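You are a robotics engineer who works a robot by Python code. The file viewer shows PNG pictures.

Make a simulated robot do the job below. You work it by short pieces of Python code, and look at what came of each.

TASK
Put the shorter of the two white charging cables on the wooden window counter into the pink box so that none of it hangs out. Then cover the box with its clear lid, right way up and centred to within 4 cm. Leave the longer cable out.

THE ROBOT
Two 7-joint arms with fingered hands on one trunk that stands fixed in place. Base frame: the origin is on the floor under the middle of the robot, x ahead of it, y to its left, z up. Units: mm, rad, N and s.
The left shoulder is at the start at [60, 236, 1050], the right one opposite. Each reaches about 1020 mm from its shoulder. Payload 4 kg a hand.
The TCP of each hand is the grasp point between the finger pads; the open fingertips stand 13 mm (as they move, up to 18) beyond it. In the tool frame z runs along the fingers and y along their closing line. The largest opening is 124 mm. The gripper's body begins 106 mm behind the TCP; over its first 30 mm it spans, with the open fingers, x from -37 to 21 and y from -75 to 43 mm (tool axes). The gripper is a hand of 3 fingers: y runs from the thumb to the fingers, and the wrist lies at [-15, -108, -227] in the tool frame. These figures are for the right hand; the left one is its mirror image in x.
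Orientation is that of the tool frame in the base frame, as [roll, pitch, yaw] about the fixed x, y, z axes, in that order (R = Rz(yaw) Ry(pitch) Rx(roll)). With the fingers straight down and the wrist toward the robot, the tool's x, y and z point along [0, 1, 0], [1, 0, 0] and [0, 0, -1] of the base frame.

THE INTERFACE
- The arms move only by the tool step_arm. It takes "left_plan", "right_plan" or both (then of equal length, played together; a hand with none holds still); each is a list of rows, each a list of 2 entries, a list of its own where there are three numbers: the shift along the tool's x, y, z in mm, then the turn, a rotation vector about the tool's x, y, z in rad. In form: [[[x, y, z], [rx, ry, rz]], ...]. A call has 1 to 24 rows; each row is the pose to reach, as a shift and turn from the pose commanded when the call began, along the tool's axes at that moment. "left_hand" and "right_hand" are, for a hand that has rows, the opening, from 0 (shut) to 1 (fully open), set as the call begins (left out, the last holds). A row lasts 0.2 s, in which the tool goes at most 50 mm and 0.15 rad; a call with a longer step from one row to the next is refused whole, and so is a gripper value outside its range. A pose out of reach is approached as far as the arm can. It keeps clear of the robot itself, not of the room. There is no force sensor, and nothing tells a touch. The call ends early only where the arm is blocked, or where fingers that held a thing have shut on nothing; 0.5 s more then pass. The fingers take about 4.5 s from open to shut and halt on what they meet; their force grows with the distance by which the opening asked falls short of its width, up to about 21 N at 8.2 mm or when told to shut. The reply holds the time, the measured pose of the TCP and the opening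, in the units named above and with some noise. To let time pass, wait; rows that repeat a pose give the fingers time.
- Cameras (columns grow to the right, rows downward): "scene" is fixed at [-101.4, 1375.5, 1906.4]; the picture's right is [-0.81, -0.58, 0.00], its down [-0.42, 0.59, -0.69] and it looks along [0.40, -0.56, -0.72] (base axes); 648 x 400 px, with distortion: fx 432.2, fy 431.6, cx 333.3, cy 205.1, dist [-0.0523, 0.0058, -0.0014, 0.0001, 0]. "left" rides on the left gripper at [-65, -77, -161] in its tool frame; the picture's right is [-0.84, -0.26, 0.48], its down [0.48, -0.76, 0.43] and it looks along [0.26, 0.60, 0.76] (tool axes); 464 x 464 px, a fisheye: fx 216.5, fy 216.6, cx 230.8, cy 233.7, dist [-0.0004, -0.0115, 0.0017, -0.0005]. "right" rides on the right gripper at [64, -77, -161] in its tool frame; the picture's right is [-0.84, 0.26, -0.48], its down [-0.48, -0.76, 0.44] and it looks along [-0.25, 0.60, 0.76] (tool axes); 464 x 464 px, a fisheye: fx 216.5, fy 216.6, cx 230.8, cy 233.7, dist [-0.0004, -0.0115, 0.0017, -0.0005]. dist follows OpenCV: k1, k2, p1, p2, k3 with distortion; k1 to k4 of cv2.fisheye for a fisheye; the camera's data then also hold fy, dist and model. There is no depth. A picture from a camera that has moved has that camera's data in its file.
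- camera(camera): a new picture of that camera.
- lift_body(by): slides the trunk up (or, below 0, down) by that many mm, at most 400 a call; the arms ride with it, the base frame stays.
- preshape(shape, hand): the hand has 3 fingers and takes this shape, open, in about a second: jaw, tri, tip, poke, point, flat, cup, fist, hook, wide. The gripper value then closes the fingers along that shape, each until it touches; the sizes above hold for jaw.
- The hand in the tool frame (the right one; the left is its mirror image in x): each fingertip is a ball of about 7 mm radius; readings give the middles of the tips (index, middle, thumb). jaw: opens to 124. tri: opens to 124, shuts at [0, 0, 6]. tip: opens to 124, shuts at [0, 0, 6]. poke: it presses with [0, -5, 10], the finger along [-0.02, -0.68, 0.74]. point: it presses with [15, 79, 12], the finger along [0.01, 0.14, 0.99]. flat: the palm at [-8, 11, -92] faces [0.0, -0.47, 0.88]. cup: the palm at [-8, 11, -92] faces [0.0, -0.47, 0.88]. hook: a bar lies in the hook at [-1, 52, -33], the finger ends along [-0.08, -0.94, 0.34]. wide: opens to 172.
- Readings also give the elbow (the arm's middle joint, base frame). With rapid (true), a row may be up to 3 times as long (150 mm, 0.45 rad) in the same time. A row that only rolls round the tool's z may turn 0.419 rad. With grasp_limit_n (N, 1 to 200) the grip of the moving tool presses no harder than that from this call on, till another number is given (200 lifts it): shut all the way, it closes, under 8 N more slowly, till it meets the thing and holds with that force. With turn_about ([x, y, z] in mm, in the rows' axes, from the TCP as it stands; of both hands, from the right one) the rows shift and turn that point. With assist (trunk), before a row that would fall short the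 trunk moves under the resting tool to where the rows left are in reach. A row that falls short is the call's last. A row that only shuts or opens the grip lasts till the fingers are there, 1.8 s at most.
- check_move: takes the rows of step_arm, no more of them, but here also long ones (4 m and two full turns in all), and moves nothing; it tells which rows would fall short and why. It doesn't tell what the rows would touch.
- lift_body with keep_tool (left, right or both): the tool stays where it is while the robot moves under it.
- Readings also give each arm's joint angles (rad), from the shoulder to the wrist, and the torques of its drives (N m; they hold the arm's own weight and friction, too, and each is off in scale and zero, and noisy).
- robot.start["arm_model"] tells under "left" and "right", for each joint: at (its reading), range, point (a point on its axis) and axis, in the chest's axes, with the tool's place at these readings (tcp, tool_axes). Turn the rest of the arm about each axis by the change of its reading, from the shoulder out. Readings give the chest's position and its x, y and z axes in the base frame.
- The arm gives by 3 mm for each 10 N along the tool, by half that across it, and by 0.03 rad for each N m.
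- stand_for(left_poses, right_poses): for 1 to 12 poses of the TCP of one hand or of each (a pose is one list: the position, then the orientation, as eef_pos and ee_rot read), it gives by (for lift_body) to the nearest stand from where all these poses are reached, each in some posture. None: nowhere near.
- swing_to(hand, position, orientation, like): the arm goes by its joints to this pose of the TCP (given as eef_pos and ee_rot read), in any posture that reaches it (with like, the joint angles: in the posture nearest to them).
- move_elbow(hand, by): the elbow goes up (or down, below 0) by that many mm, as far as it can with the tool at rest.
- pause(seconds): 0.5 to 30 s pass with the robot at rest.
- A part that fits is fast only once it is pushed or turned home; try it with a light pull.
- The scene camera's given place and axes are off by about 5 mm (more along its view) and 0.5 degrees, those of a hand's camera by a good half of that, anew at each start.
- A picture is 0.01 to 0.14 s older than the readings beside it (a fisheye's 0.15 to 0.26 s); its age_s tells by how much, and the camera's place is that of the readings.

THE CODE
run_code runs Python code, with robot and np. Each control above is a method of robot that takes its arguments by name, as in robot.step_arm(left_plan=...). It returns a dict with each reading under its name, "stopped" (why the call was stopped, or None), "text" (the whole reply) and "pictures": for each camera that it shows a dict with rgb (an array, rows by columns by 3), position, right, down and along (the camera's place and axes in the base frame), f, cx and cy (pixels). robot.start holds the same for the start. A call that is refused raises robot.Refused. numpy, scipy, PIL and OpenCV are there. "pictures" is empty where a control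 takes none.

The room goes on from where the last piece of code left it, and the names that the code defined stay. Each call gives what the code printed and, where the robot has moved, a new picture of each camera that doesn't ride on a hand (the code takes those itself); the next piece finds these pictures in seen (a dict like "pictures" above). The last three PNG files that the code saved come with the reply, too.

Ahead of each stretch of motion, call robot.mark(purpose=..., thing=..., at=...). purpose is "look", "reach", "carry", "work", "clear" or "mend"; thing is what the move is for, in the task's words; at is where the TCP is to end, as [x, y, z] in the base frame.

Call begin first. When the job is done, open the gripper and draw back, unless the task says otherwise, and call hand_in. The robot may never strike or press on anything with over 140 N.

Request:
begin()

```text
The code runs in /workdir/runs/start0.
clock: 0.0
left_eef_pos: [432.1, 576.7, 1110.8]
left_ee_rot: [-3.14, 0.002, 1.571]
left_grip_width: 123.5
left_shape: jaw
left_fingertips: [[-7.7, 69.5, 4.6], [9.2, 69.4, 4.4], [0.5, -69.2, 2.2]]
left_joint angles: [0.478, -0.152, -0.215, 1.84, 0.216, 0.761, -0.925]
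left_joint torques: [-3.12, -12.49, 2.99, -10.02, 0.42, -0.47, -0.03]
left_elbow: [36.7, 369.4, 1425.1]
right_eef_pos: [518.1, 51.7, 1159.0]
right_ee_rot: [-3.139, 0.001, 1.571]
right_grip_width: 123.6
right_shape: jaw
right_fingertips: [[7.5, 68.6, 5.5], [-8.9, 68.8, 5.5], [-0.2, -68.9, 2.3]]
right_joint angles: [-0.904, 0.325, -0.113, 1.742, -0.803, 0.972, 1.117]
right_joint torques: [-3.68, -12.99, 2.66, -8.93, -0.62, -0.39, -0.04]
right_elbow: [167.2, -239.0, 1433.7]
trunk travel left (down, up): [-413.0, 177.0]
chest position: [1.5, 0.7, 1050.2]
chest axes: [[1.0, 0.0004, -0.001], [-0.0004, 1.0, -0.0011], [0.001, 0.0011, 1.0]]
at 0 s; pictures: scene
```

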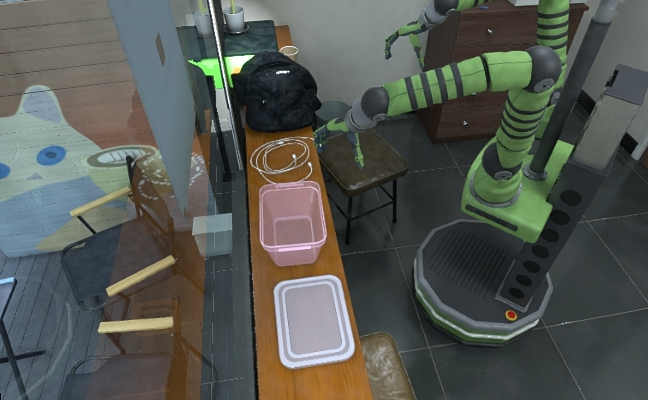

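```python
import numpy as np, cv2, json
from PIL import Image
print(robot.start.keys())
print(robot.start['arm_model'])
P={}
for c in ['scene','left','right']:
    r=robot.camera(camera=c)
    P[c]=r['pictures'][c]
    print(c,{k:v for k,v in P[c].items() if k!='rgb'})
def sv(a,name,s=1,box=None):
    im=Image.fromarray(np.asarray(a).astype(np.uint8))
    if box: im=im.crop(box)
    if s!=1: im=im.resize((int(im.width*s),int(im.height*s)),Image.LANCZOS)
    im.save(name)
sv(P['scene']['rgb'],'s.png',4,(200,100,420,400))
sv(P['left']['rgb'],'l.png',2)
sv(P['right']['rgb'],'r.png',2)
```

```text
dict_keys(['stopped', 'text', 'clock', 'left_eef_pos', 'left_ee_rot', 'left_grip_width', 'left_shape', 'left_fingertips', 'left_joint angles', 'left_joint torques', 'left_elbow', 'right_eef_pos', 'right_ee_rot', 'right_grip_width', 'right_shape', 'right_fingertips', 'right_joint angles', 'right_joint torques', 'right_elbow', 'trunk travel left (down, up)', 'chest position', 'chest axes', 'pictures', 'arm_model'])
{'left': {'at': [0.47909, -0.15254, -0.21485, 1.83905, 0.21642, 0.76166, -0.92433], 'range': [[-2.25147, 2.25147], [-1.46608, 2.05949], [-2.56563, 2.56563], [0.03491, 2.56563], [-2.86234, 2.86234], [-2.00713, 2.00713], [-3.00197, 3.00197]], 'point': [[59.1, 175.6, -161.1], [58.9, 234.4, 0.6], [42.7, 266.9, 114.2], [34.7, 368.0, 376.3], [128.7, 450.6, 372.8], [322.6, 589.9, 290.4], [364.8, 590.0, 234.5]], 'axis': [[-0.001, 0.3419, 0.9398], [-0.4606, 0.834, -0.3039], [0.1358, -0.2721, -0.9527], [-0.637, 0.7124, -0.2943], [-0.7676, -0.5515, 0.3264], [-0.6373, 0.6027, -0.4804], [-0.6026, -0.0011, 0.7981]], 'slides': [False, False, False, False, False, False, False], 'tcp': [430.4, 575.1, 63.8], 'tool_axes': [[-0.0004, 1.0, 0.0011], [1.0, 0.0004, 0.001], [0.001, 0.0011, -1.0]]},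 'right': {'at': [-0.9046, 0.32393, -0.1138, 1.74131, -0.8025, 0.97215, 1.11666], 'range': [[-2.25147, 2.25147], [-1.46608, 2.05949], [-2.56563, 2.56563], [0.03491, 2.56563], [-2.86234, 2.86234], [-2.00713, 2.00713], [-3.00197, 3.00197]], 'point': [[59.1, -177.6, -161.5], [58.9, -236.7, 0.1], [82.3, -247.6, 116.6], [163.1, -244.0, 385.7], [249.8, -154.3, 395.7], [408.6, 33.3, 337.5], [450.8, 33.4, 281.6]], 'axis': [[0.001, 0.3439, -0.939], [-0.7864, 0.5803, 0.2117], [0.1957, -0.0911, 0.9764], [-0.7147, 0.6685, 0.2056], [0.6285, 0.7429, -0.2304], [-0.7173, 0.4391, -0.541], [0.6026, 0.0012, -0.798]], 'slides': [False, False, False, False, False, False, False], 'tcp': [516.4, 48.8, 110.9], 'tool_axes': [[-0.0004, 1.0, 0.0011], [1.0, 0.0004, 0.001], [0.001, 0.0011, -1.0]]}}
scene {'position': array([-101.4, 1375.5, 1906.4]), 'right': array([-0.8133, -0.5818,  0.    ]), 'down': array([-0.4195,  0.5864, -0.6929]), 'along': array([ 0.4031, -0.5635, -0.7211]), 'f': 432.2, 'cx': 333.3, 'cy': 205.1, 'fy': 431.6, 'dist': array([-0.0523,  0.0058, -0.0014,  0.0001,  0.    ]), 'model': 'radial', 'age_s': 0.087}
left {'position': array([ 355.8,  513.7, 1271. ]), 'right': array([-0.2563, -0.8376, -0.4823]), 'down': array([-0.7604,  0.4828, -0.4344]), 'along': array([ 0.5967,  0.2554, -0.7607]), 'f': 216.5, 'cx': 230.8, 'cy': 233.7, 'fy': 216.6, 'dist': array([-0.0004, -0.0115,  0.0017, -0.0005]), 'model': 'fisheye', 'age_s': 0.19}
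right {'position': array([ 442.2,  117.5, 1319.9]), 'right': array([ 0.2569, -0.8366,  0.4838]), 'down': array([-0.7609, -0.4838, -0.4323]), 'along': array([ 0.5958, -0.2571, -0.7609]), 'f': 216.5, 'cx': 230.8, 'cy': 233.7, 'fy': 216.6, 'dist': array([-0.0004, -0.0115,  0.0017, -0.0005]), 'model': 'fisheye', 'age_s': 0.227}
at 0 s; pictures: s.png, l.png, r.png
```

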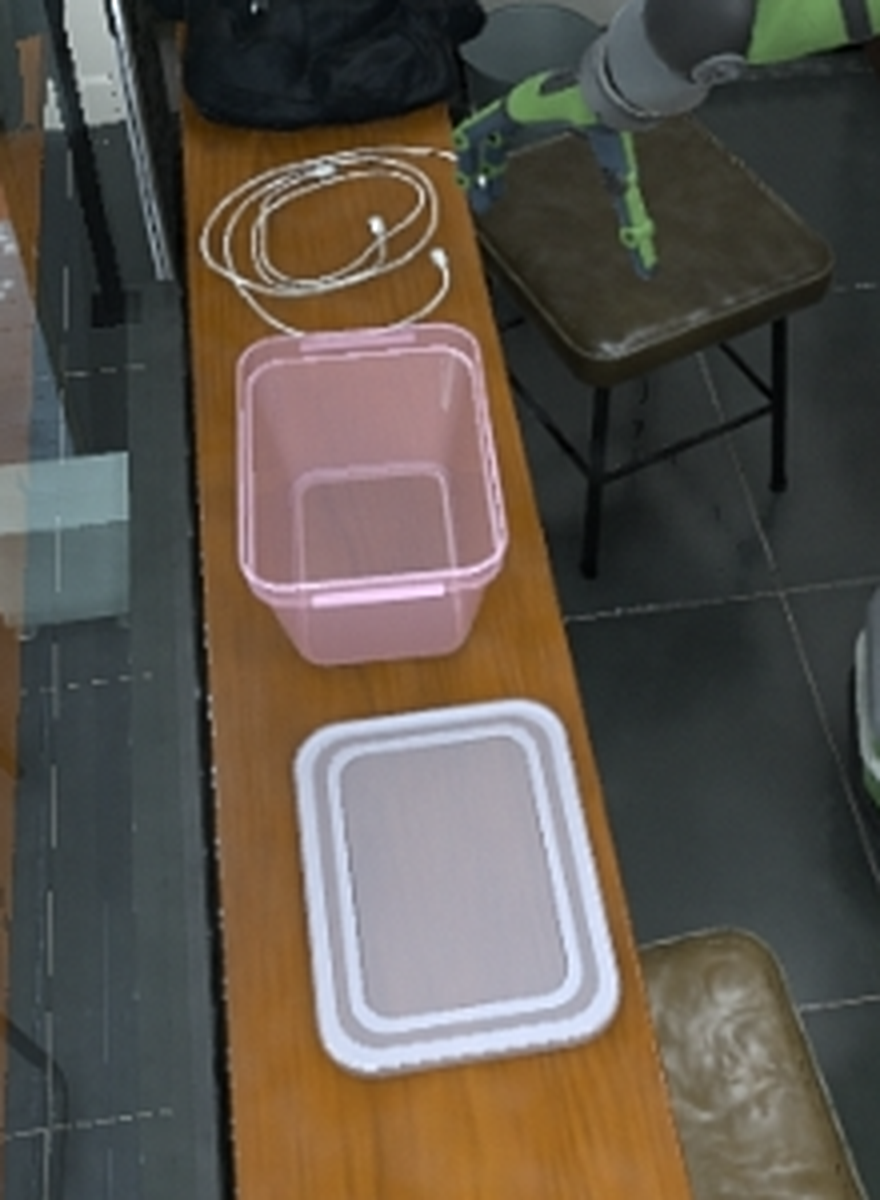

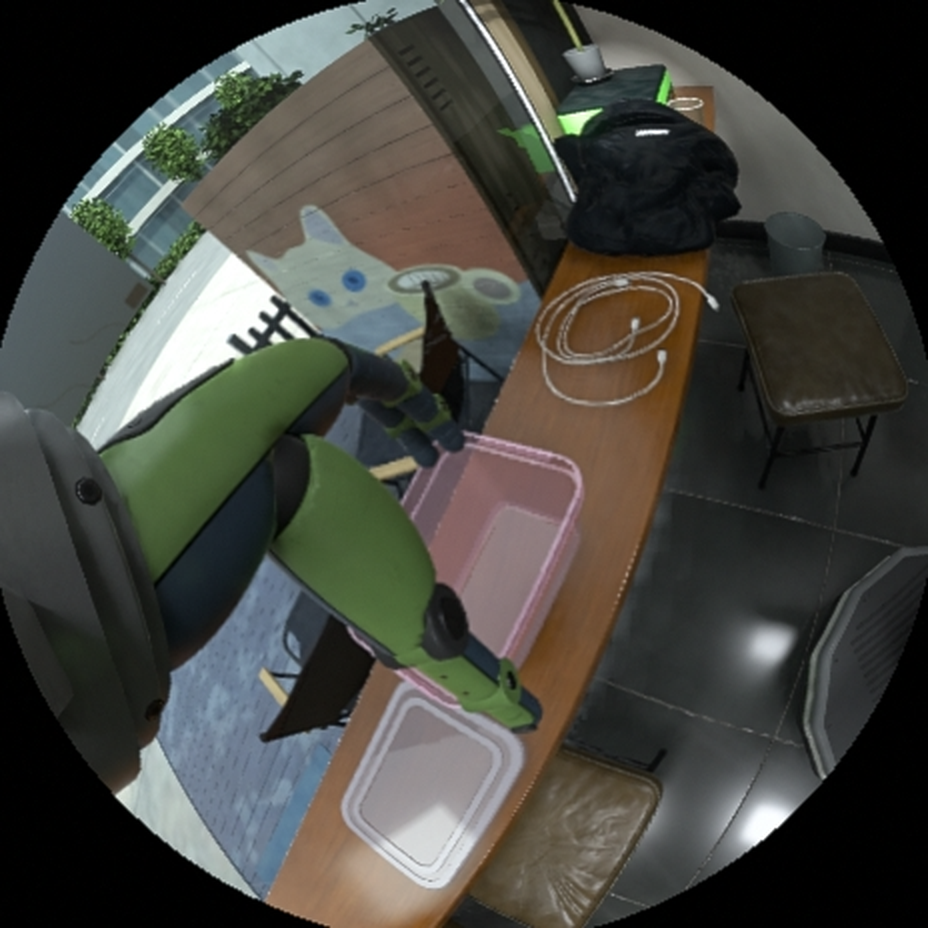

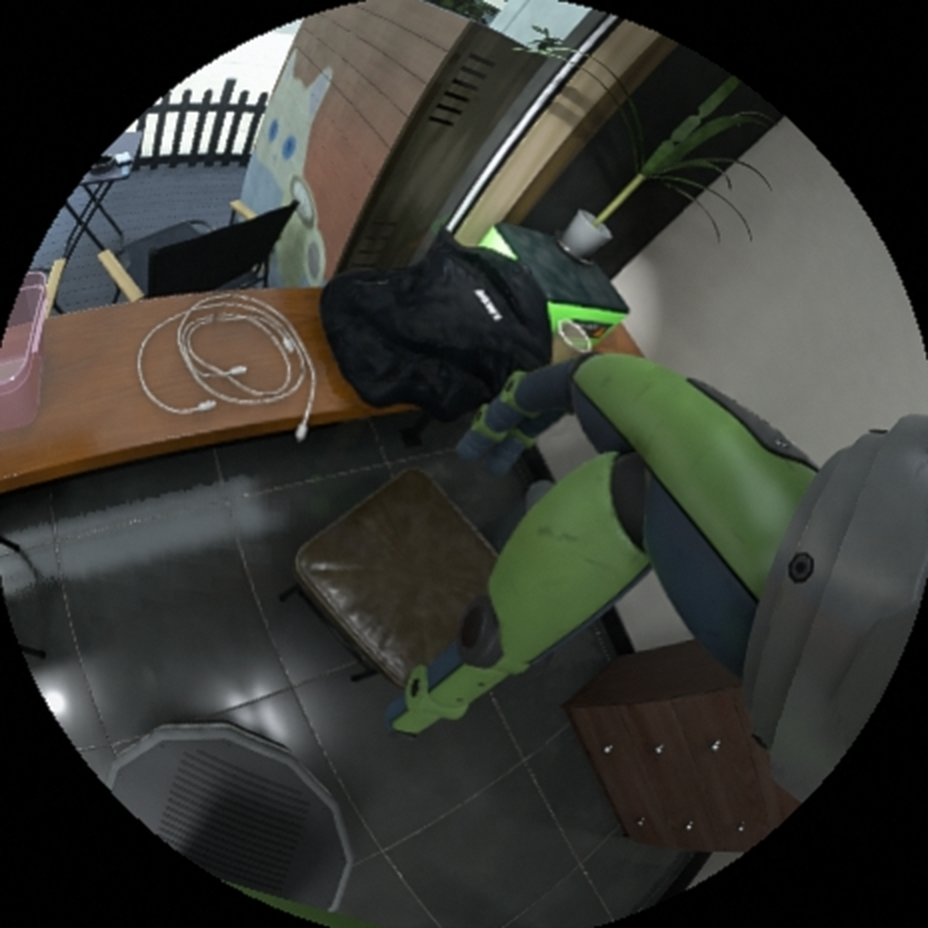

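```python
from scipy.spatial.transform import Rotation as Rot
def proj(p,X):
    X=np.asarray(X,float); d=X-p['position']
    x=d@p['right'];y=d@p['down'];z=d@p['along']
    k=p['dist']
    if p['model']=='fisheye':
        r=np.hypot(x,y); th=np.arctan2(r,z)
        td=th*(1+k[0]*th**2+k[1]*th**4+k[2]*th**6+k[3]*th**8)
        s=td/np.maximum(r,1e-9); a=x*s;b=y*s
    else:
        a0=x/z;b0=y/z;r2=a0*a0+b0*b0
        m=1+k[0]*r2+k[1]*r2*r2+k[4]*r2**3
        a=a0*m+2*k[2]*a0*b0+k[3]*(r2+2*a0*a0); b=b0*m+k[2]*(r2+2*b0*b0)+2*k[3]*a0*b0
    return np.stack([p['f']*a+p['cx'],p['fy']*b+p['cy']],-1)
def ray(p,uv):
    K=np.array([[p['f'],0,p['cx']],[0,p['fy'],p['cy']],[0,0,1.]])
    pt=np.array(uv,float).reshape(1,1,2)
    if p['model']=='fisheye':
        a=(uv[0]-p['cx'])/p['f'];b=(uv[1]-p['cy'])/p['fy'];td=np.hypot(a,b);k=p['dist'];th=td
        for i in range(20): th=td/(1+k[0]*th**2+k[1]*th**4+k[2]*th**6+k[3]*th**8)
        v=np.array([a/td*np.sin(th),b/td*np.sin(th),np.cos(th)])
    else:
        q=cv2.undistortPoints(pt,K,np.array(p['dist'])).ravel(); v=np.array([q[0],q[1],1])
    d=v[0]*p['right']+v[1]*p['down']+v[2]*p['along']
    return np.array(p['position'],float),d/np.linalg.norm(d)
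def onz(p,uv,z):
    o,d=ray(p,uv); return o+d*(z-o[2])/d[2]
def tri(obs):
    A=np.zeros((3,3));b=np.zeros(3);rs=[ray(p,uv) for p,uv in obs]
    for o,d in rs:
        M=np.eye(3)-np.outer(d,d);A+=M;b+=M@o
    X=np.linalg.solve(A,b)
    return X,[round(float(np.linalg.norm(np.cross(X-o,d))),1) for o,d in rs]
def snap(c,n=5):
    ps=[robot.camera(camera=c)['pictures'][c] for i in range(n)]
    p=dict(ps[-1]); p['rgb']=np.mean([q['rgb'].astype(float) for q in ps],0).astype(np.uint8)
    for k in ['position','right','down','along']: p[k]=np.mean([q[k] for q in ps],0)
    return p
def zoom(p,box,s,name,step=10,pts=None):
    im=Image.fromarray(p['rgb']).crop(box); im=np.array(im.resize((im.width*s,im.height*s),Image.BICUBIC))
    for u in range((box[0]+step-1)//step*step,box[2],step):
        x=int((u-box[0]+.5)*s); cv2.line(im,(x,0),(x,8),(255,255,0),1); cv2.putText(im,str(u),(x-12,20),0,.4,(255,255,0),1)
    for v in range((box[1]+step-1)//step*step,box[3],step):
        y=int((v-box[1]+.5)*s); cv2.line(im,(0,y),(8,y),(255,255,0),1); cv2.putText(im,str(v),(10,y+4),0,.4,(255,255,0),1)
    if pts is not None:
        for q in proj(p,np.array(pts)):
            cv2.circle(im,(int((q[0]-box[0]+.5)*s),int((q[1]-box[1]+.5)*s)),2,(255,0,0),-1)
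    Image.fromarray(im).save(name)
for c in P: P[c]=snap(c,6)
P0=dict(P)
zoom(P['scene'],(240,125,330,195),12,'s.png')
zoom(P['left'],(260,125,370,215),10,'l.png')
zoom(P['right'],(60,135,170,230),10,'r.png')
```

```text
at 0 s; pictures: s.png, l.png, r.png
```

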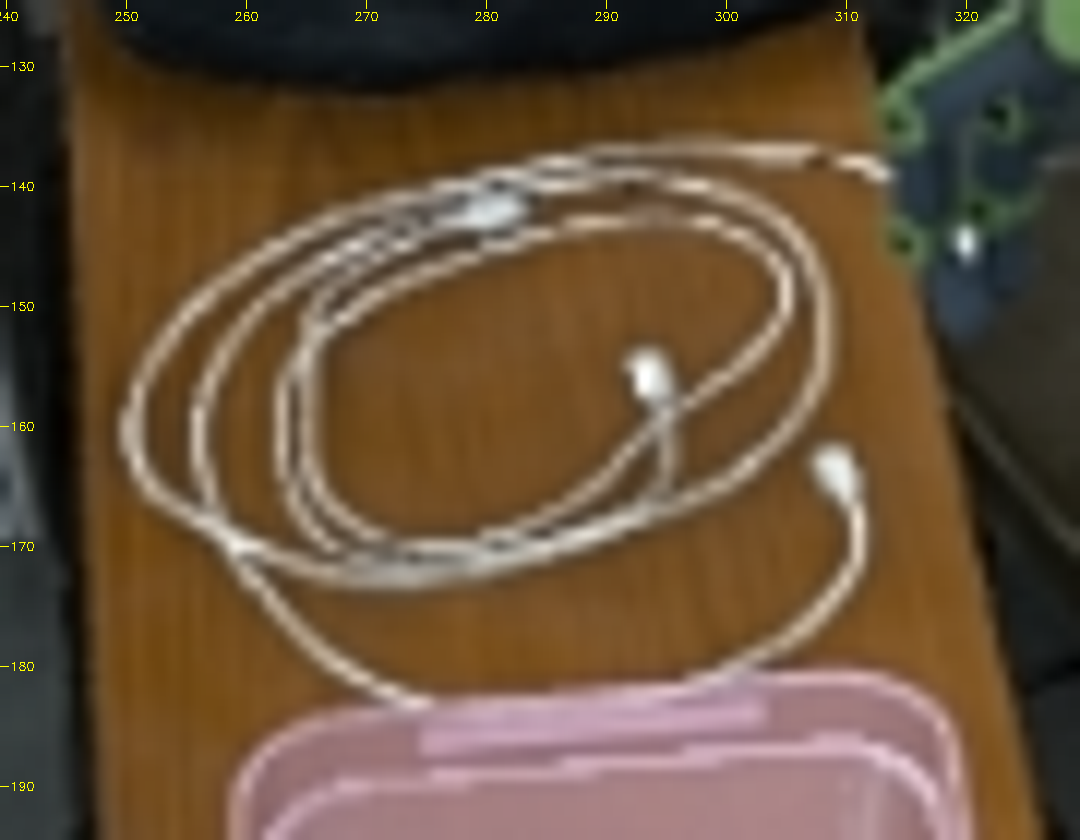

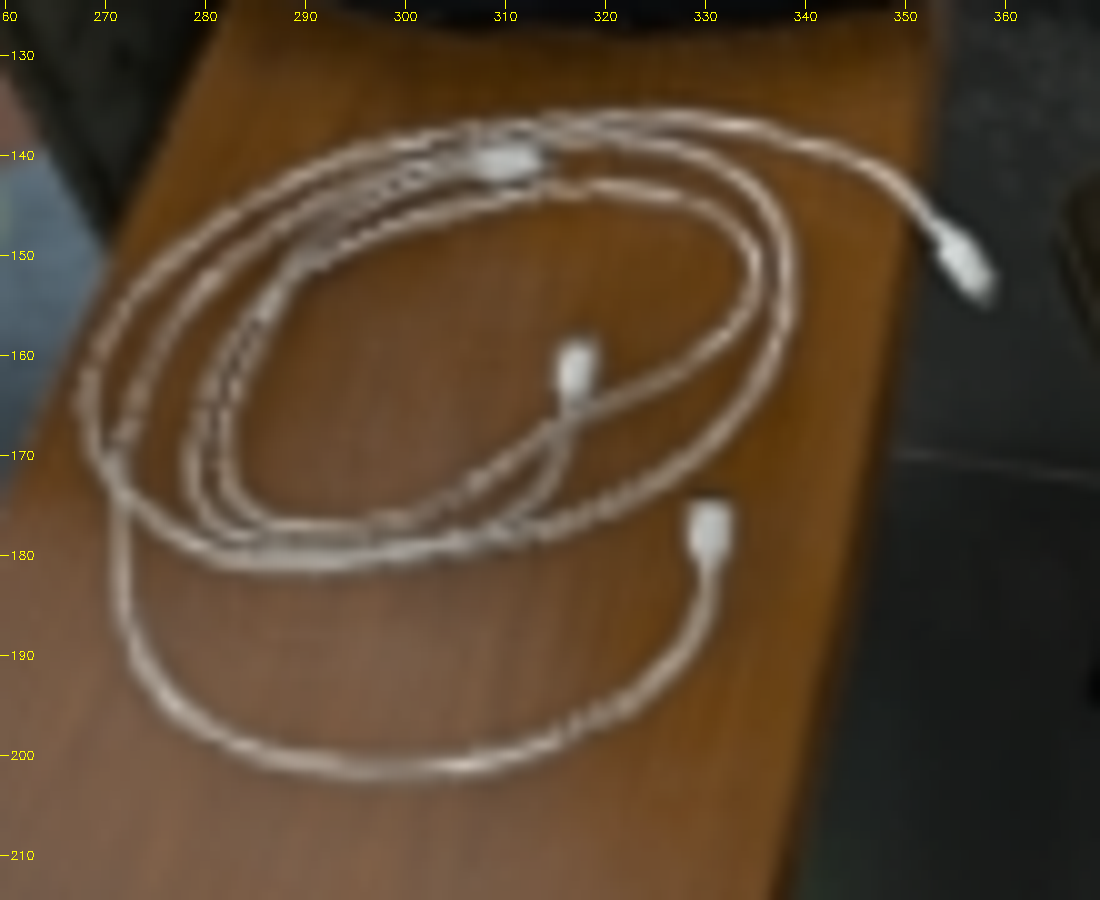

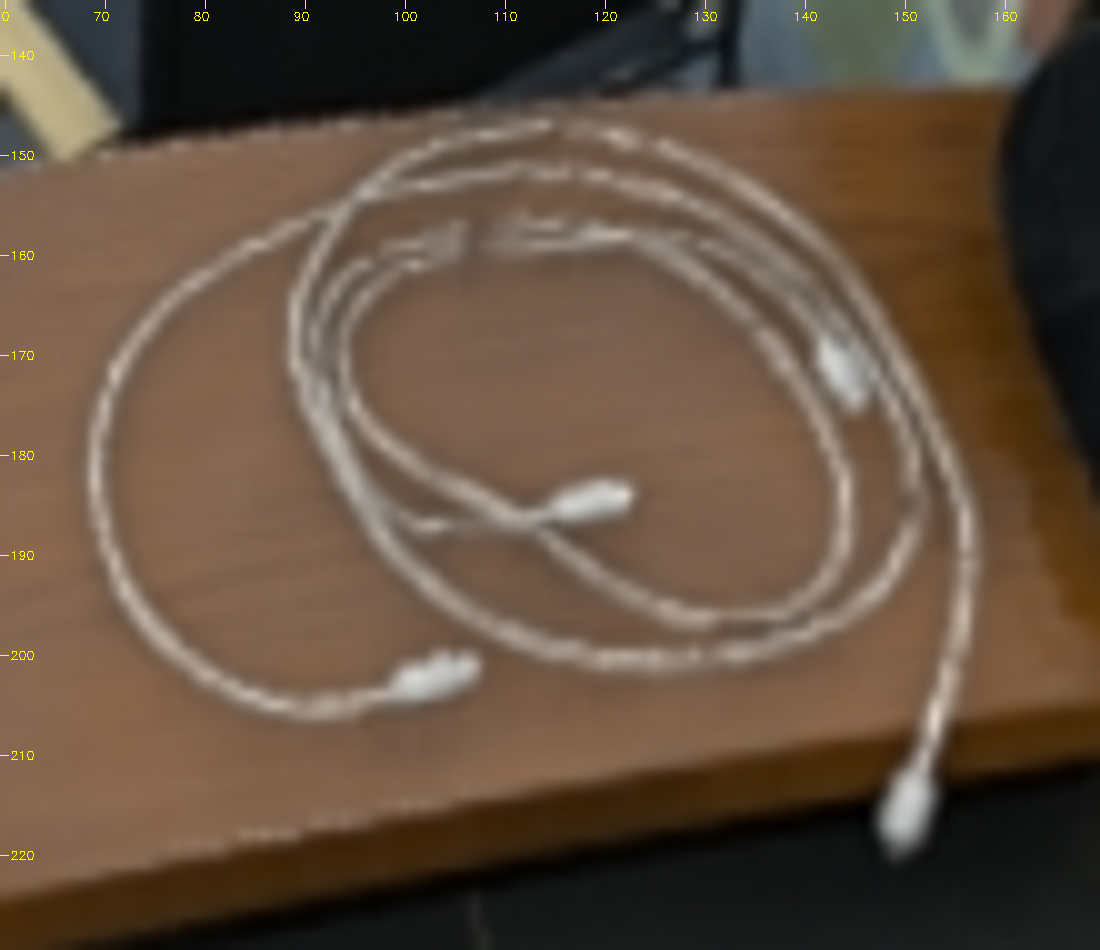

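```python
S,L,R=P['scene'],P['left'],P['right']
for n,a,b,c in [('inA',(293.7,155.7),(317,161.5),(118.7,184.5)),('inB',(280.6,142),(310.5,140.7),(143.7,171.7)),('outA',(309,164),(330.4,177.7),(103,202.2)),('outB',None,(356,151),(150,215.5)),('cross',(257,168),(271.3,173),(95,154.5)),('cross2',(295,159.5),(316.3,166.5),(111.5,186.3))]:
    obs=[(L,b),(R,c)]
    print(n,tri(obs), tri(obs+[(S,a)]) if a else '')
```

```text
inA (array([831.25671342, 331.5289396 , 759.86833936]), [3.6, 3.6]) (array([840.8471086 , 333.40682365, 750.72097429]), [5.0, 6.3, 5.0])
inB (array([929.03913585, 294.02337555, 762.0237624 ]), [5.7, 5.7]) (array([943.30565156, 295.38832695, 750.97355306]), [6.4, 9.2, 6.3])
outA (array([748.61233631, 334.26311022, 759.12505582]), [3.3, 3.3]) (array([757.07412132, 336.41801571, 749.63608746]), [5.1, 6.2, 5.6])
outB (array([802.06842189, 191.01198985, 743.4784225 ]), [4.2, 4.2]) 
cross (array([885.9151412 , 479.13824759, 763.02422073]), [4.4, 4.4]) (array([902.46337298, 484.63843412, 752.38948727]), [5.3, 10.8, 10.7])
cross2 (array([810.82500823, 345.92867782, 762.43079334]), [4.3, 4.3]) (array([821.34071997, 348.46856023, 751.18156105]), [6.3, 6.9, 5.2])
at 0 s; pictures: none, as the robot has not moved
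```

```python
def ortho(p,z,xr,yr,s=1.,name=None,step=50,pts=None):
    # image up = +x, image left = +y
    xs=np.arange(xr[1],xr[0],-1/s); ys=np.arange(yr[1],yr[0],-1/s)
    X,Y=np.meshgrid(xs,ys,indexing='ij'); W=np.stack([X,Y,np.full_like(X,z)],-1)
    uv=proj(p,W).astype(np.float32)
    im=cv2.remap(p['rgb'],uv[...,0],uv[...,1],cv2.INTER_CUBIC)
    ov=im.copy()
    for x in range(int(np.ceil(xr[0]/step))*step,int(xr[1]),step):
        r=int((xr[1]-x)*s); cv2.line(ov,(0,r),(im.shape[1],r),(255,255,0),1); cv2.putText(im,str(x),(2,r-2),0,.4,(255,255,0),1);cv2.putText(ov,str(x),(2,r-2),0,.4,(255,255,0),1)
    for y in range(int(np.ceil(yr[0]/step))*step,int(yr[1]),step):
        c=int((yr[1]-y)*s); cv2.line(ov,(c,0),(c,im.shape[0]),(255,255,0),1); cv2.putText(im,str(y),(c+2,12),0,.4,(255,255,0),1);cv2.putText(ov,str(y),(c+2,12),0,.4,(255,255,0),1)
    im=cv2.addWeighted(im,.8,ov,.2,0)
    if pts is not None:
        for q in pts: cv2.circle(im,(int((yr[1]-q[1])*s),int((xr[1]-q[0])*s)),3,(255,0,0),-1)
    if name: Image.fromarray(im).save(name)
    return im
ortho(S,750,(-100,1200),(0,1400),.8,'s.png',100)
ortho(L,750,(-100,1200),(0,1400),.8,'l.png',100)
ortho(R,750,(-100,1200),(0,1400),.8,'r.png',100);
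```

```text
at 0 s; pictures: s.png, l.png, r.png
```

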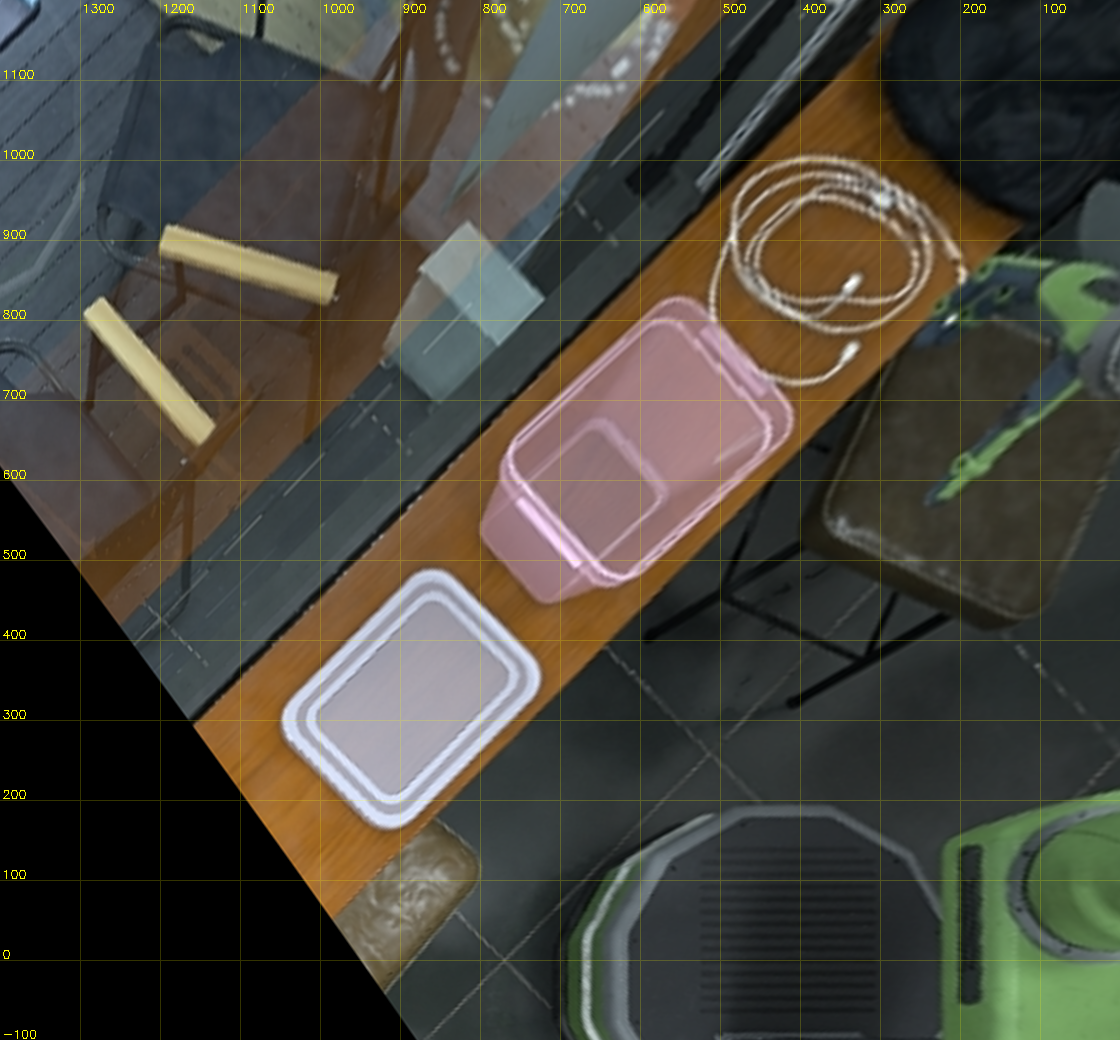

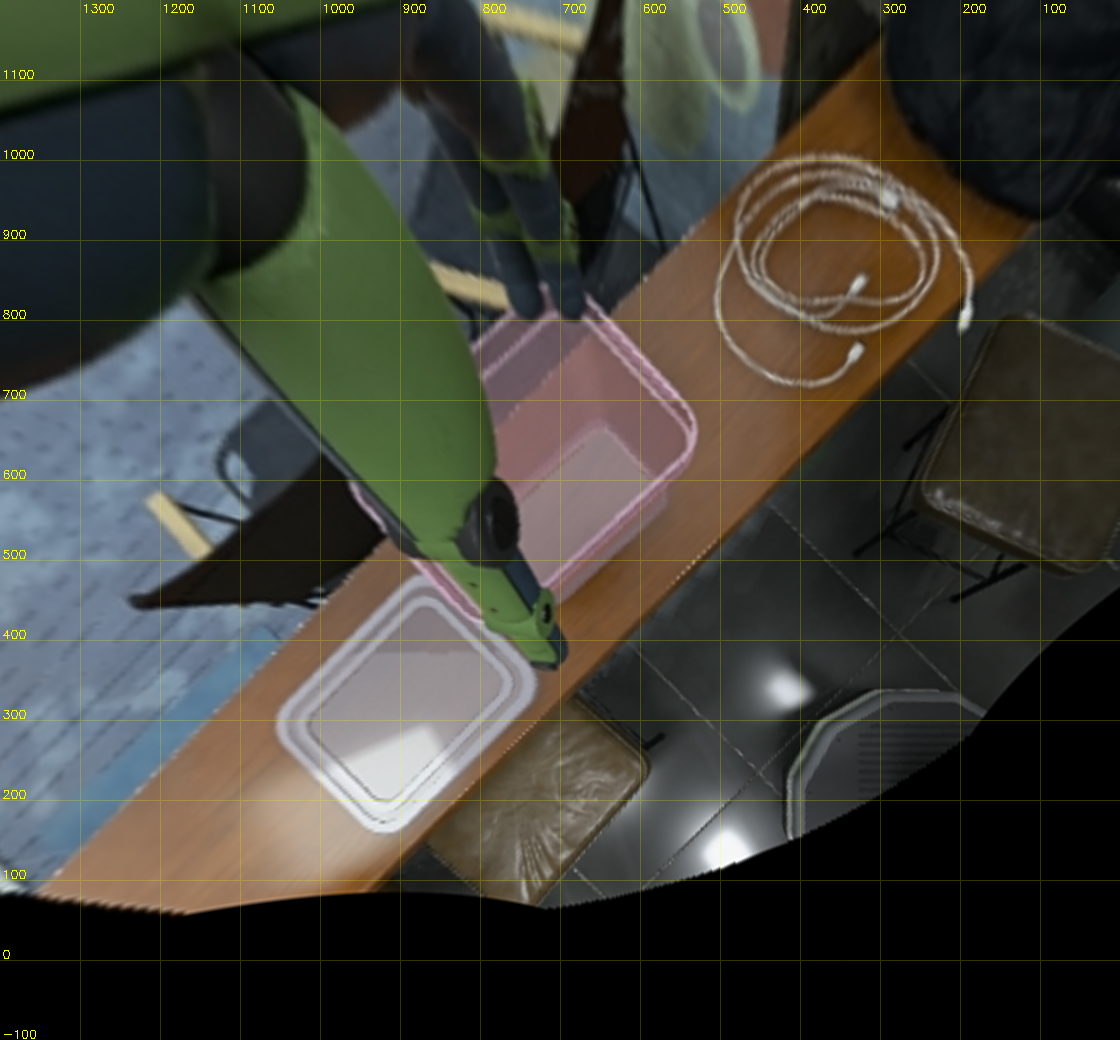

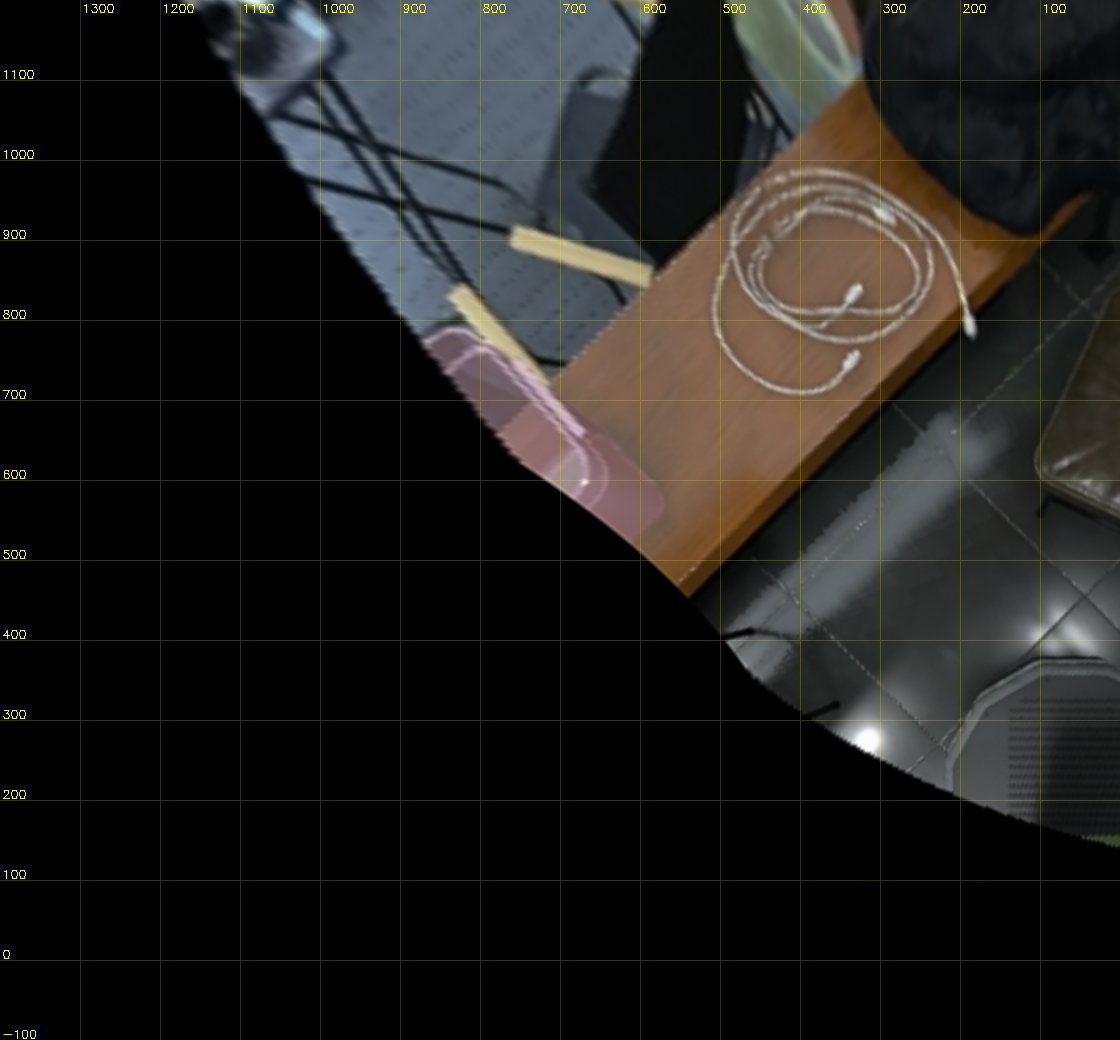

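```python
zoom(S,(262,265,367,380),9,'s.png')
zoom(L,(160,330,275,455),9,'l.png')
zoom(S,(248,172,338,275),10,'r.png')
```

```text
at 0 s; pictures: s.png, l.png, r.png
```

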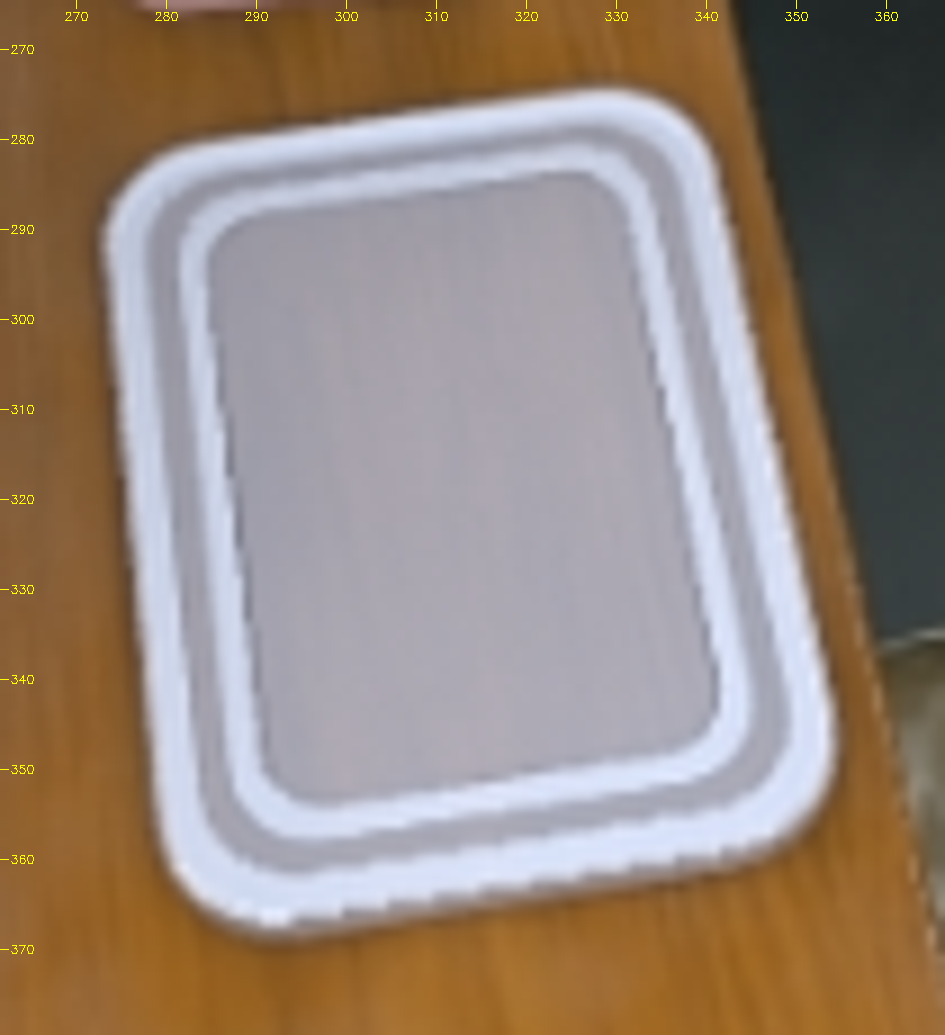

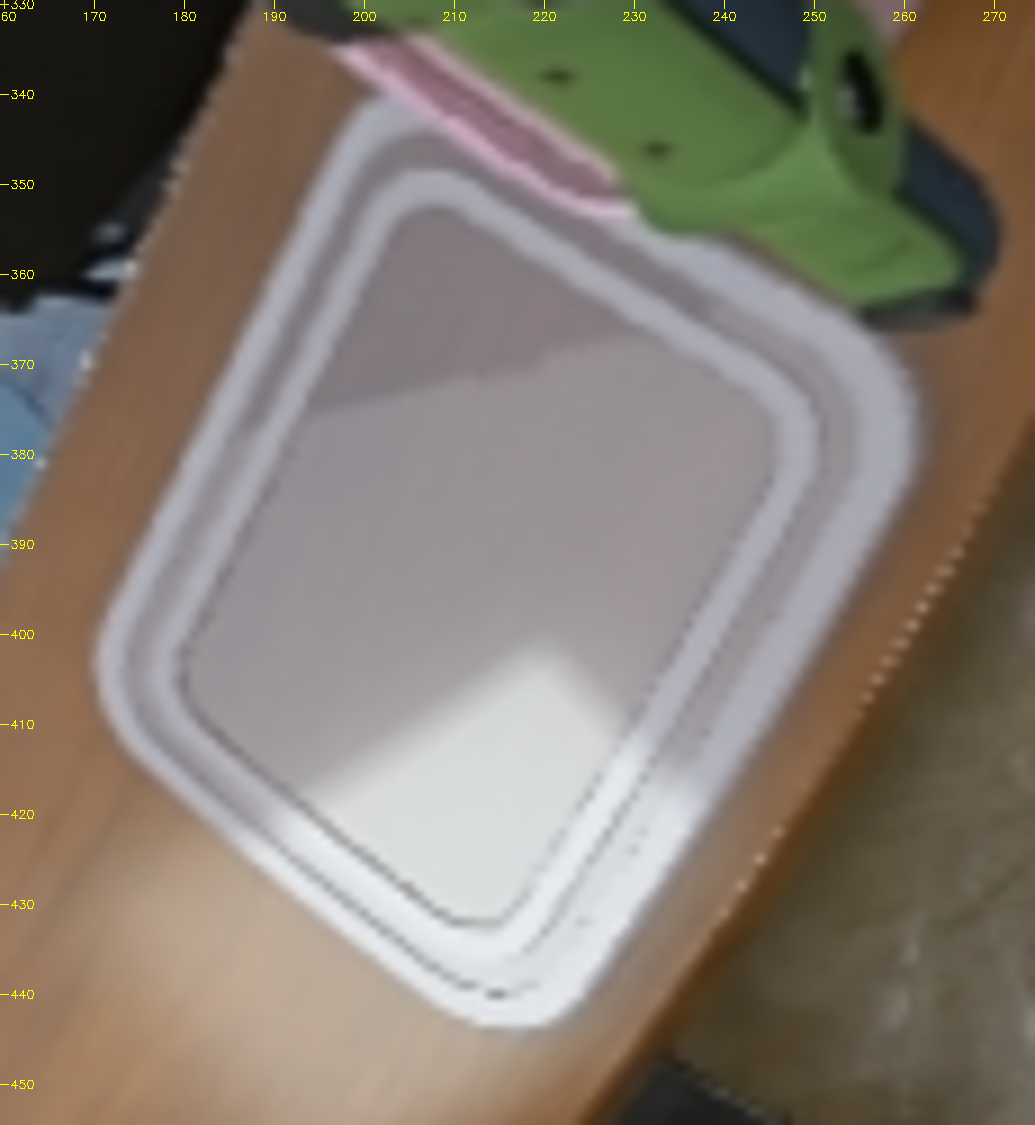

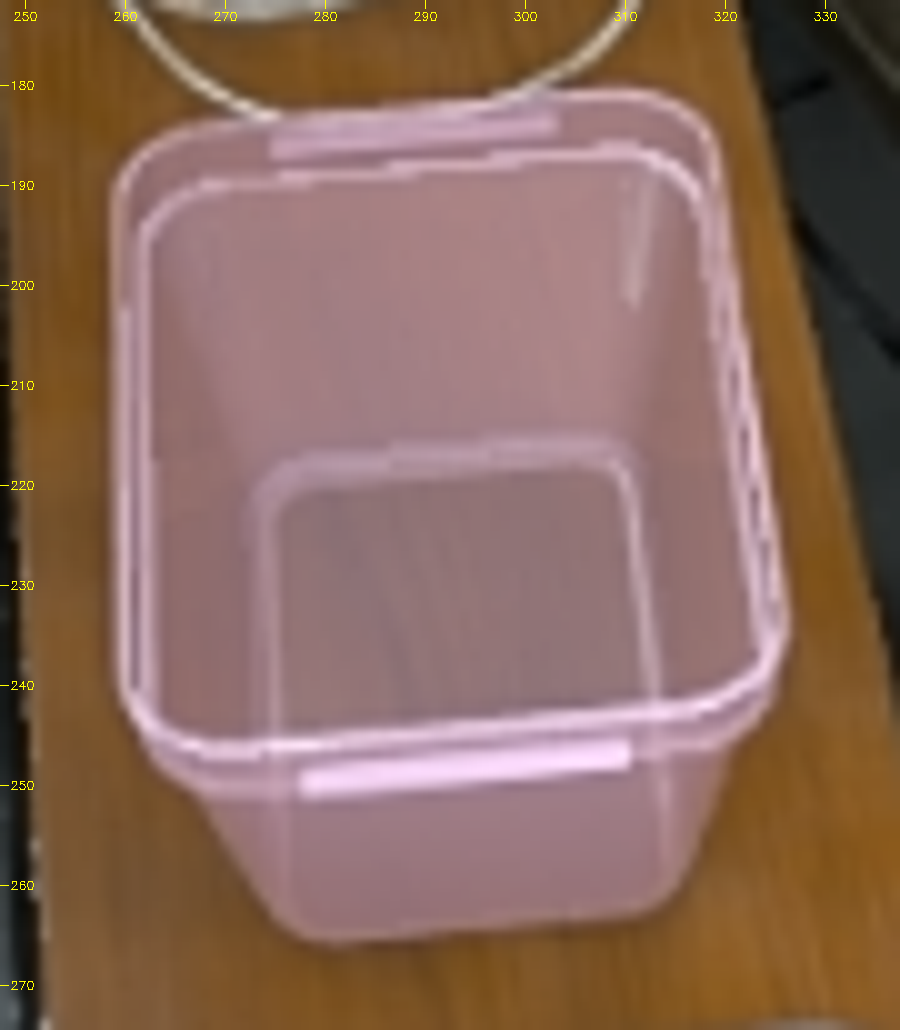

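```python
zoom(L,(165,205,305,360),7,'l.png')
zoom(R,(0,125,70,255),8,'r.png')
sv(S['rgb'],'s.png',2)
```

```text
at 0 s; pictures: l.png, r.png, s.png
```

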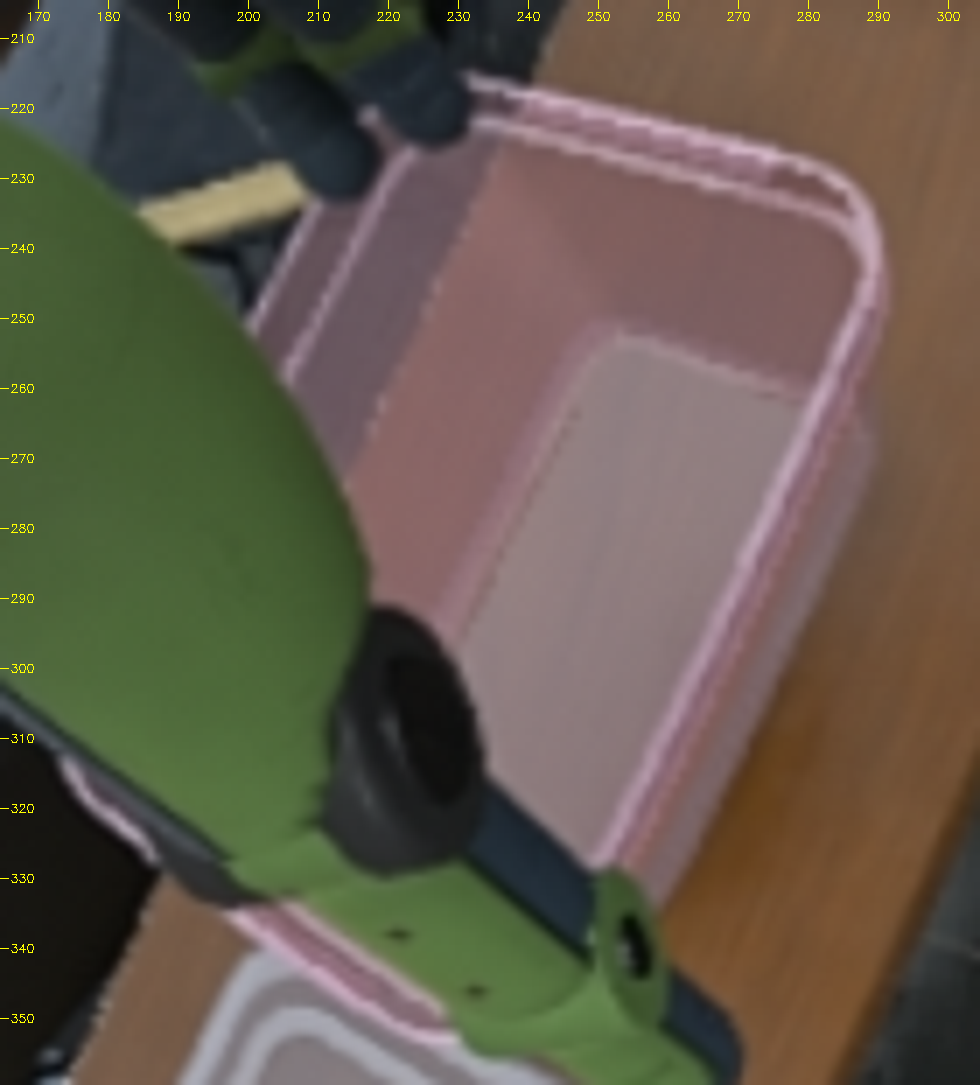

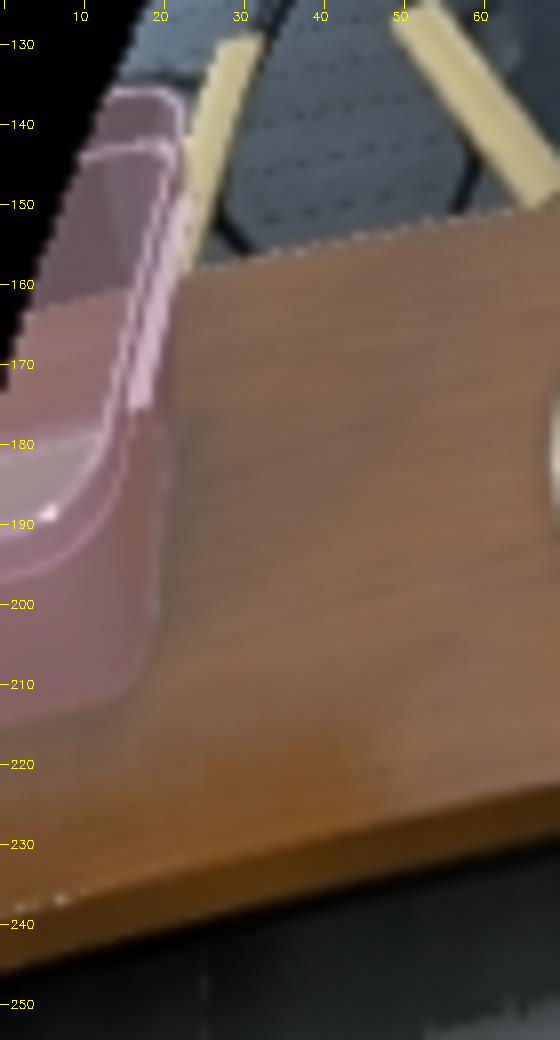

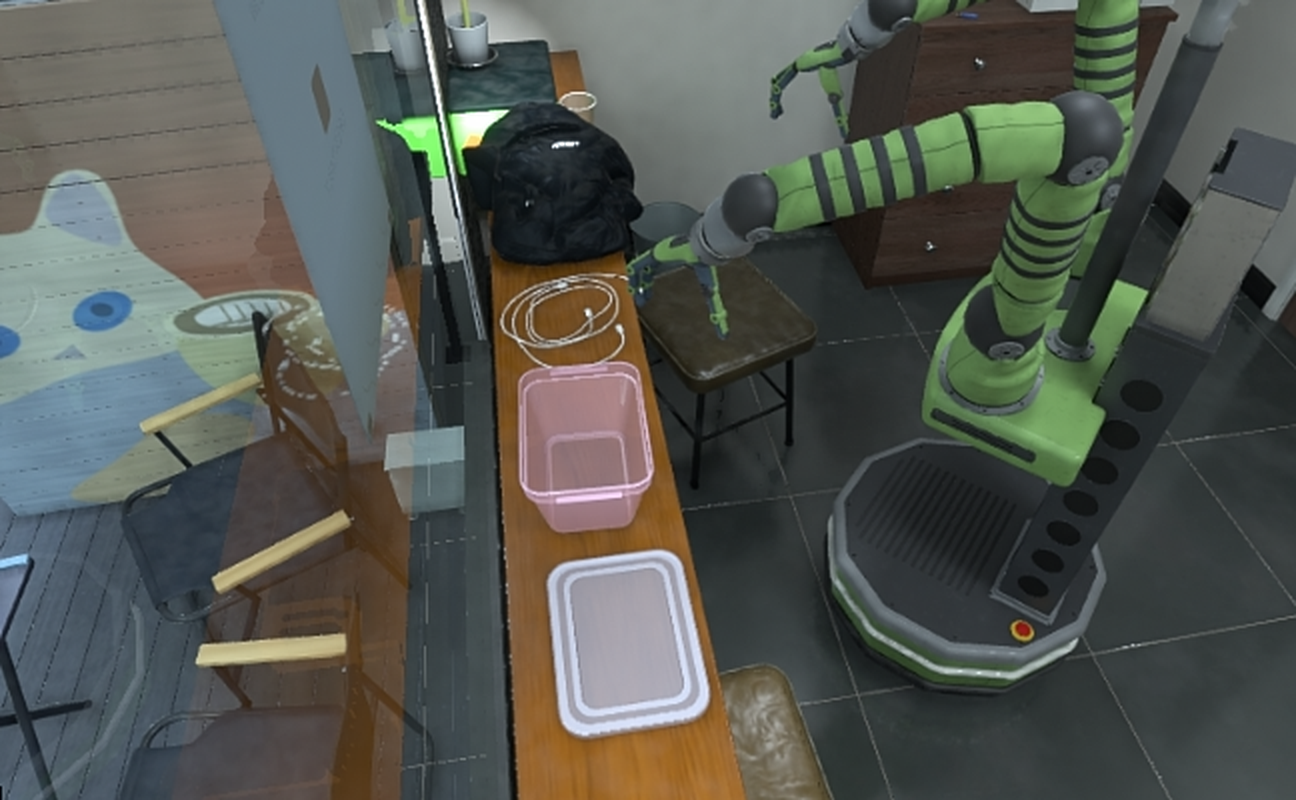

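```python
from scipy.optimize import least_squares
def rrd(X,cx,cy,a,l,w,r):
    d=X[:,:2]-[cx,cy]; u=np.array([np.cos(a),np.sin(a)]); v=np.array([-u[1],u[0]])
    q=np.abs(np.stack([d@u,d@v],1))-[l/2-r,w/2-r]
    return np.linalg.norm(np.maximum(q,0),axis=1)+np.minimum(q.max(1),0)-r
def rrpts(cx,cy,a,l,w,r,z,n=8):
    out=[]
    for k,(sx,sy) in enumerate([(1,1),(-1,1),(-1,-1),(1,-1)]):
        for t in np.linspace(0,np.pi/2,n)+k*np.pi/2: out.append([sx*(l/2-r)+r*np.cos(t),sy*(w/2-r)+r*np.sin(t)])
    out=np.array(out); o2=[]
    for i in range(len(out)):
        A,B=out[i],out[(i+1)%len(out)]
        m=max(1,int(np.linalg.norm(B-A)/12))
        for j in range(m): o2.append(A+(B-A)*j/m)
    out=np.array(o2)
    u=np.array([np.cos(a),np.sin(a)]); v=np.array([-u[1],u[0]])
    return np.c_[out[:,:1]*u+out[:,1:]*v+[cx,cy],np.full(len(out),z)]
def zp(box,s,pts): return [(box[0]+x/s-.5,box[1]+y/s-.5) for x,y in pts]
rimS=zp((248,172),10,[(117,200),(135,152),(200,122),(400,108),(600,93),(680,103),(714,150),(733,300),(760,470),(783,620),(765,668),(700,708),(460,730),(220,750),(150,730),(123,680),(120,450)])
rimL=zp((165,205),7,[(475,80),(650,122),(800,163),(860,200),(875,260),(840,350),(740,575),(610,850),(315,205),(255,320)])
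rimR=zp((0,125),8,[(120,92),(160,92),(180,115),(145,280),(105,440),(50,512)])
def f(x): 
    X=np.array([onz(p,uv,x[6]) for p,l in [(S,rimS),(L,rimL),(R,rimR)] for uv in l]); return rrd(X,*x[:6])
r=least_squares(f,[560,690,-.8,260,190,30,900]); print(r.x.round(3),r.fun.round(1)); BOX=r.x
lidS=zp((262,265),9,[(105,245),(130,175),(200,140),(400,113),(600,88),(680,110),(716,170),(775,430),(833,720),(820,800),(750,845),(520,885),(280,922),(200,905),(162,840),(133,540)])
lidL=zp((160,330),9,[(345,120),(220,380),(95,650),(125,750),(300,890),(450,1005),(520,1027),(590,995),(750,740),(900,495),(917,410),(860,320)])
def f(x): 
    X=np.array([onz(p,uv,x[6]) for p,l in [(S,lidS),(L,lidL)] for uv in l]); return rrd(X,*x[:6])
r=least_squares(f,[320,890,-.8,260,190,30,760]); print(r.x.round(3),r.fun.round(1)); LID=r.x
for z in [745,750,755]:
    print(z,[onz(S,q,z).round() for q in [(311.5,128),(321.5,172),(342.5,265),(366,363),(245.5,126),(249,200),(252.5,274)]])
```

```text
[ 5.57692e+02  6.83955e+02 -8.41000e-01  2.74381e+02  2.00828e+02
  3.50700e+01  8.92947e+02] [ 4.2  5.9  3.   0.8  0.9  0.5 -3.3 -3.4 -1.6 -0.3 -0.8 -0.5 -0.4  0.2
  1.8  0.7  2.1  1.5  2.6  2.3  3.   1.9  0.   1.3  3.7  0.7 -0.1 -5.1
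 -7.6 -8.5 -3.9 -3.4  1.9]
[ 3.24278e+02  8.87916e+02 -7.82000e-01  2.87033e+02  2.13830e+02
  3.72160e+01  7.56258e+02] [ 0.8  1.7  1.3  0.9 -0.3 -1.2 -1.4 -0.4 -2.  -0.9 -1.  -0.2 -0.5  1.4
 -0.   0.2 -1.2 -1.3 -1.2  3.2 -0.9 -0.7  0.3  2.2  0.6  2.6  0.4 -2.5]
745 [array([908., 133., 745.]), array([694., 345., 745.]), array([364., 673., 745.]), array([120., 910., 745.]), array([1162.,  294.,  745.]), array([822., 632., 745.]), array([580., 873., 745.])]
750 [array([904., 138., 750.]), array([691., 350., 750.]), array([362., 676., 750.]), array([119., 912., 750.]), array([1157.,  299.,  750.]), array([818., 635., 750.]), array([577., 875., 750.])]
755 [array([900., 144., 755.]), array([687., 354., 755.]), array([360., 679., 755.]), array([118., 914., 755.]), array([1151.,  304.,  755.]), array([814., 638., 755.]), array([574., 877., 755.])]
at 0 s; pictures: none, as the robot has not moved
```

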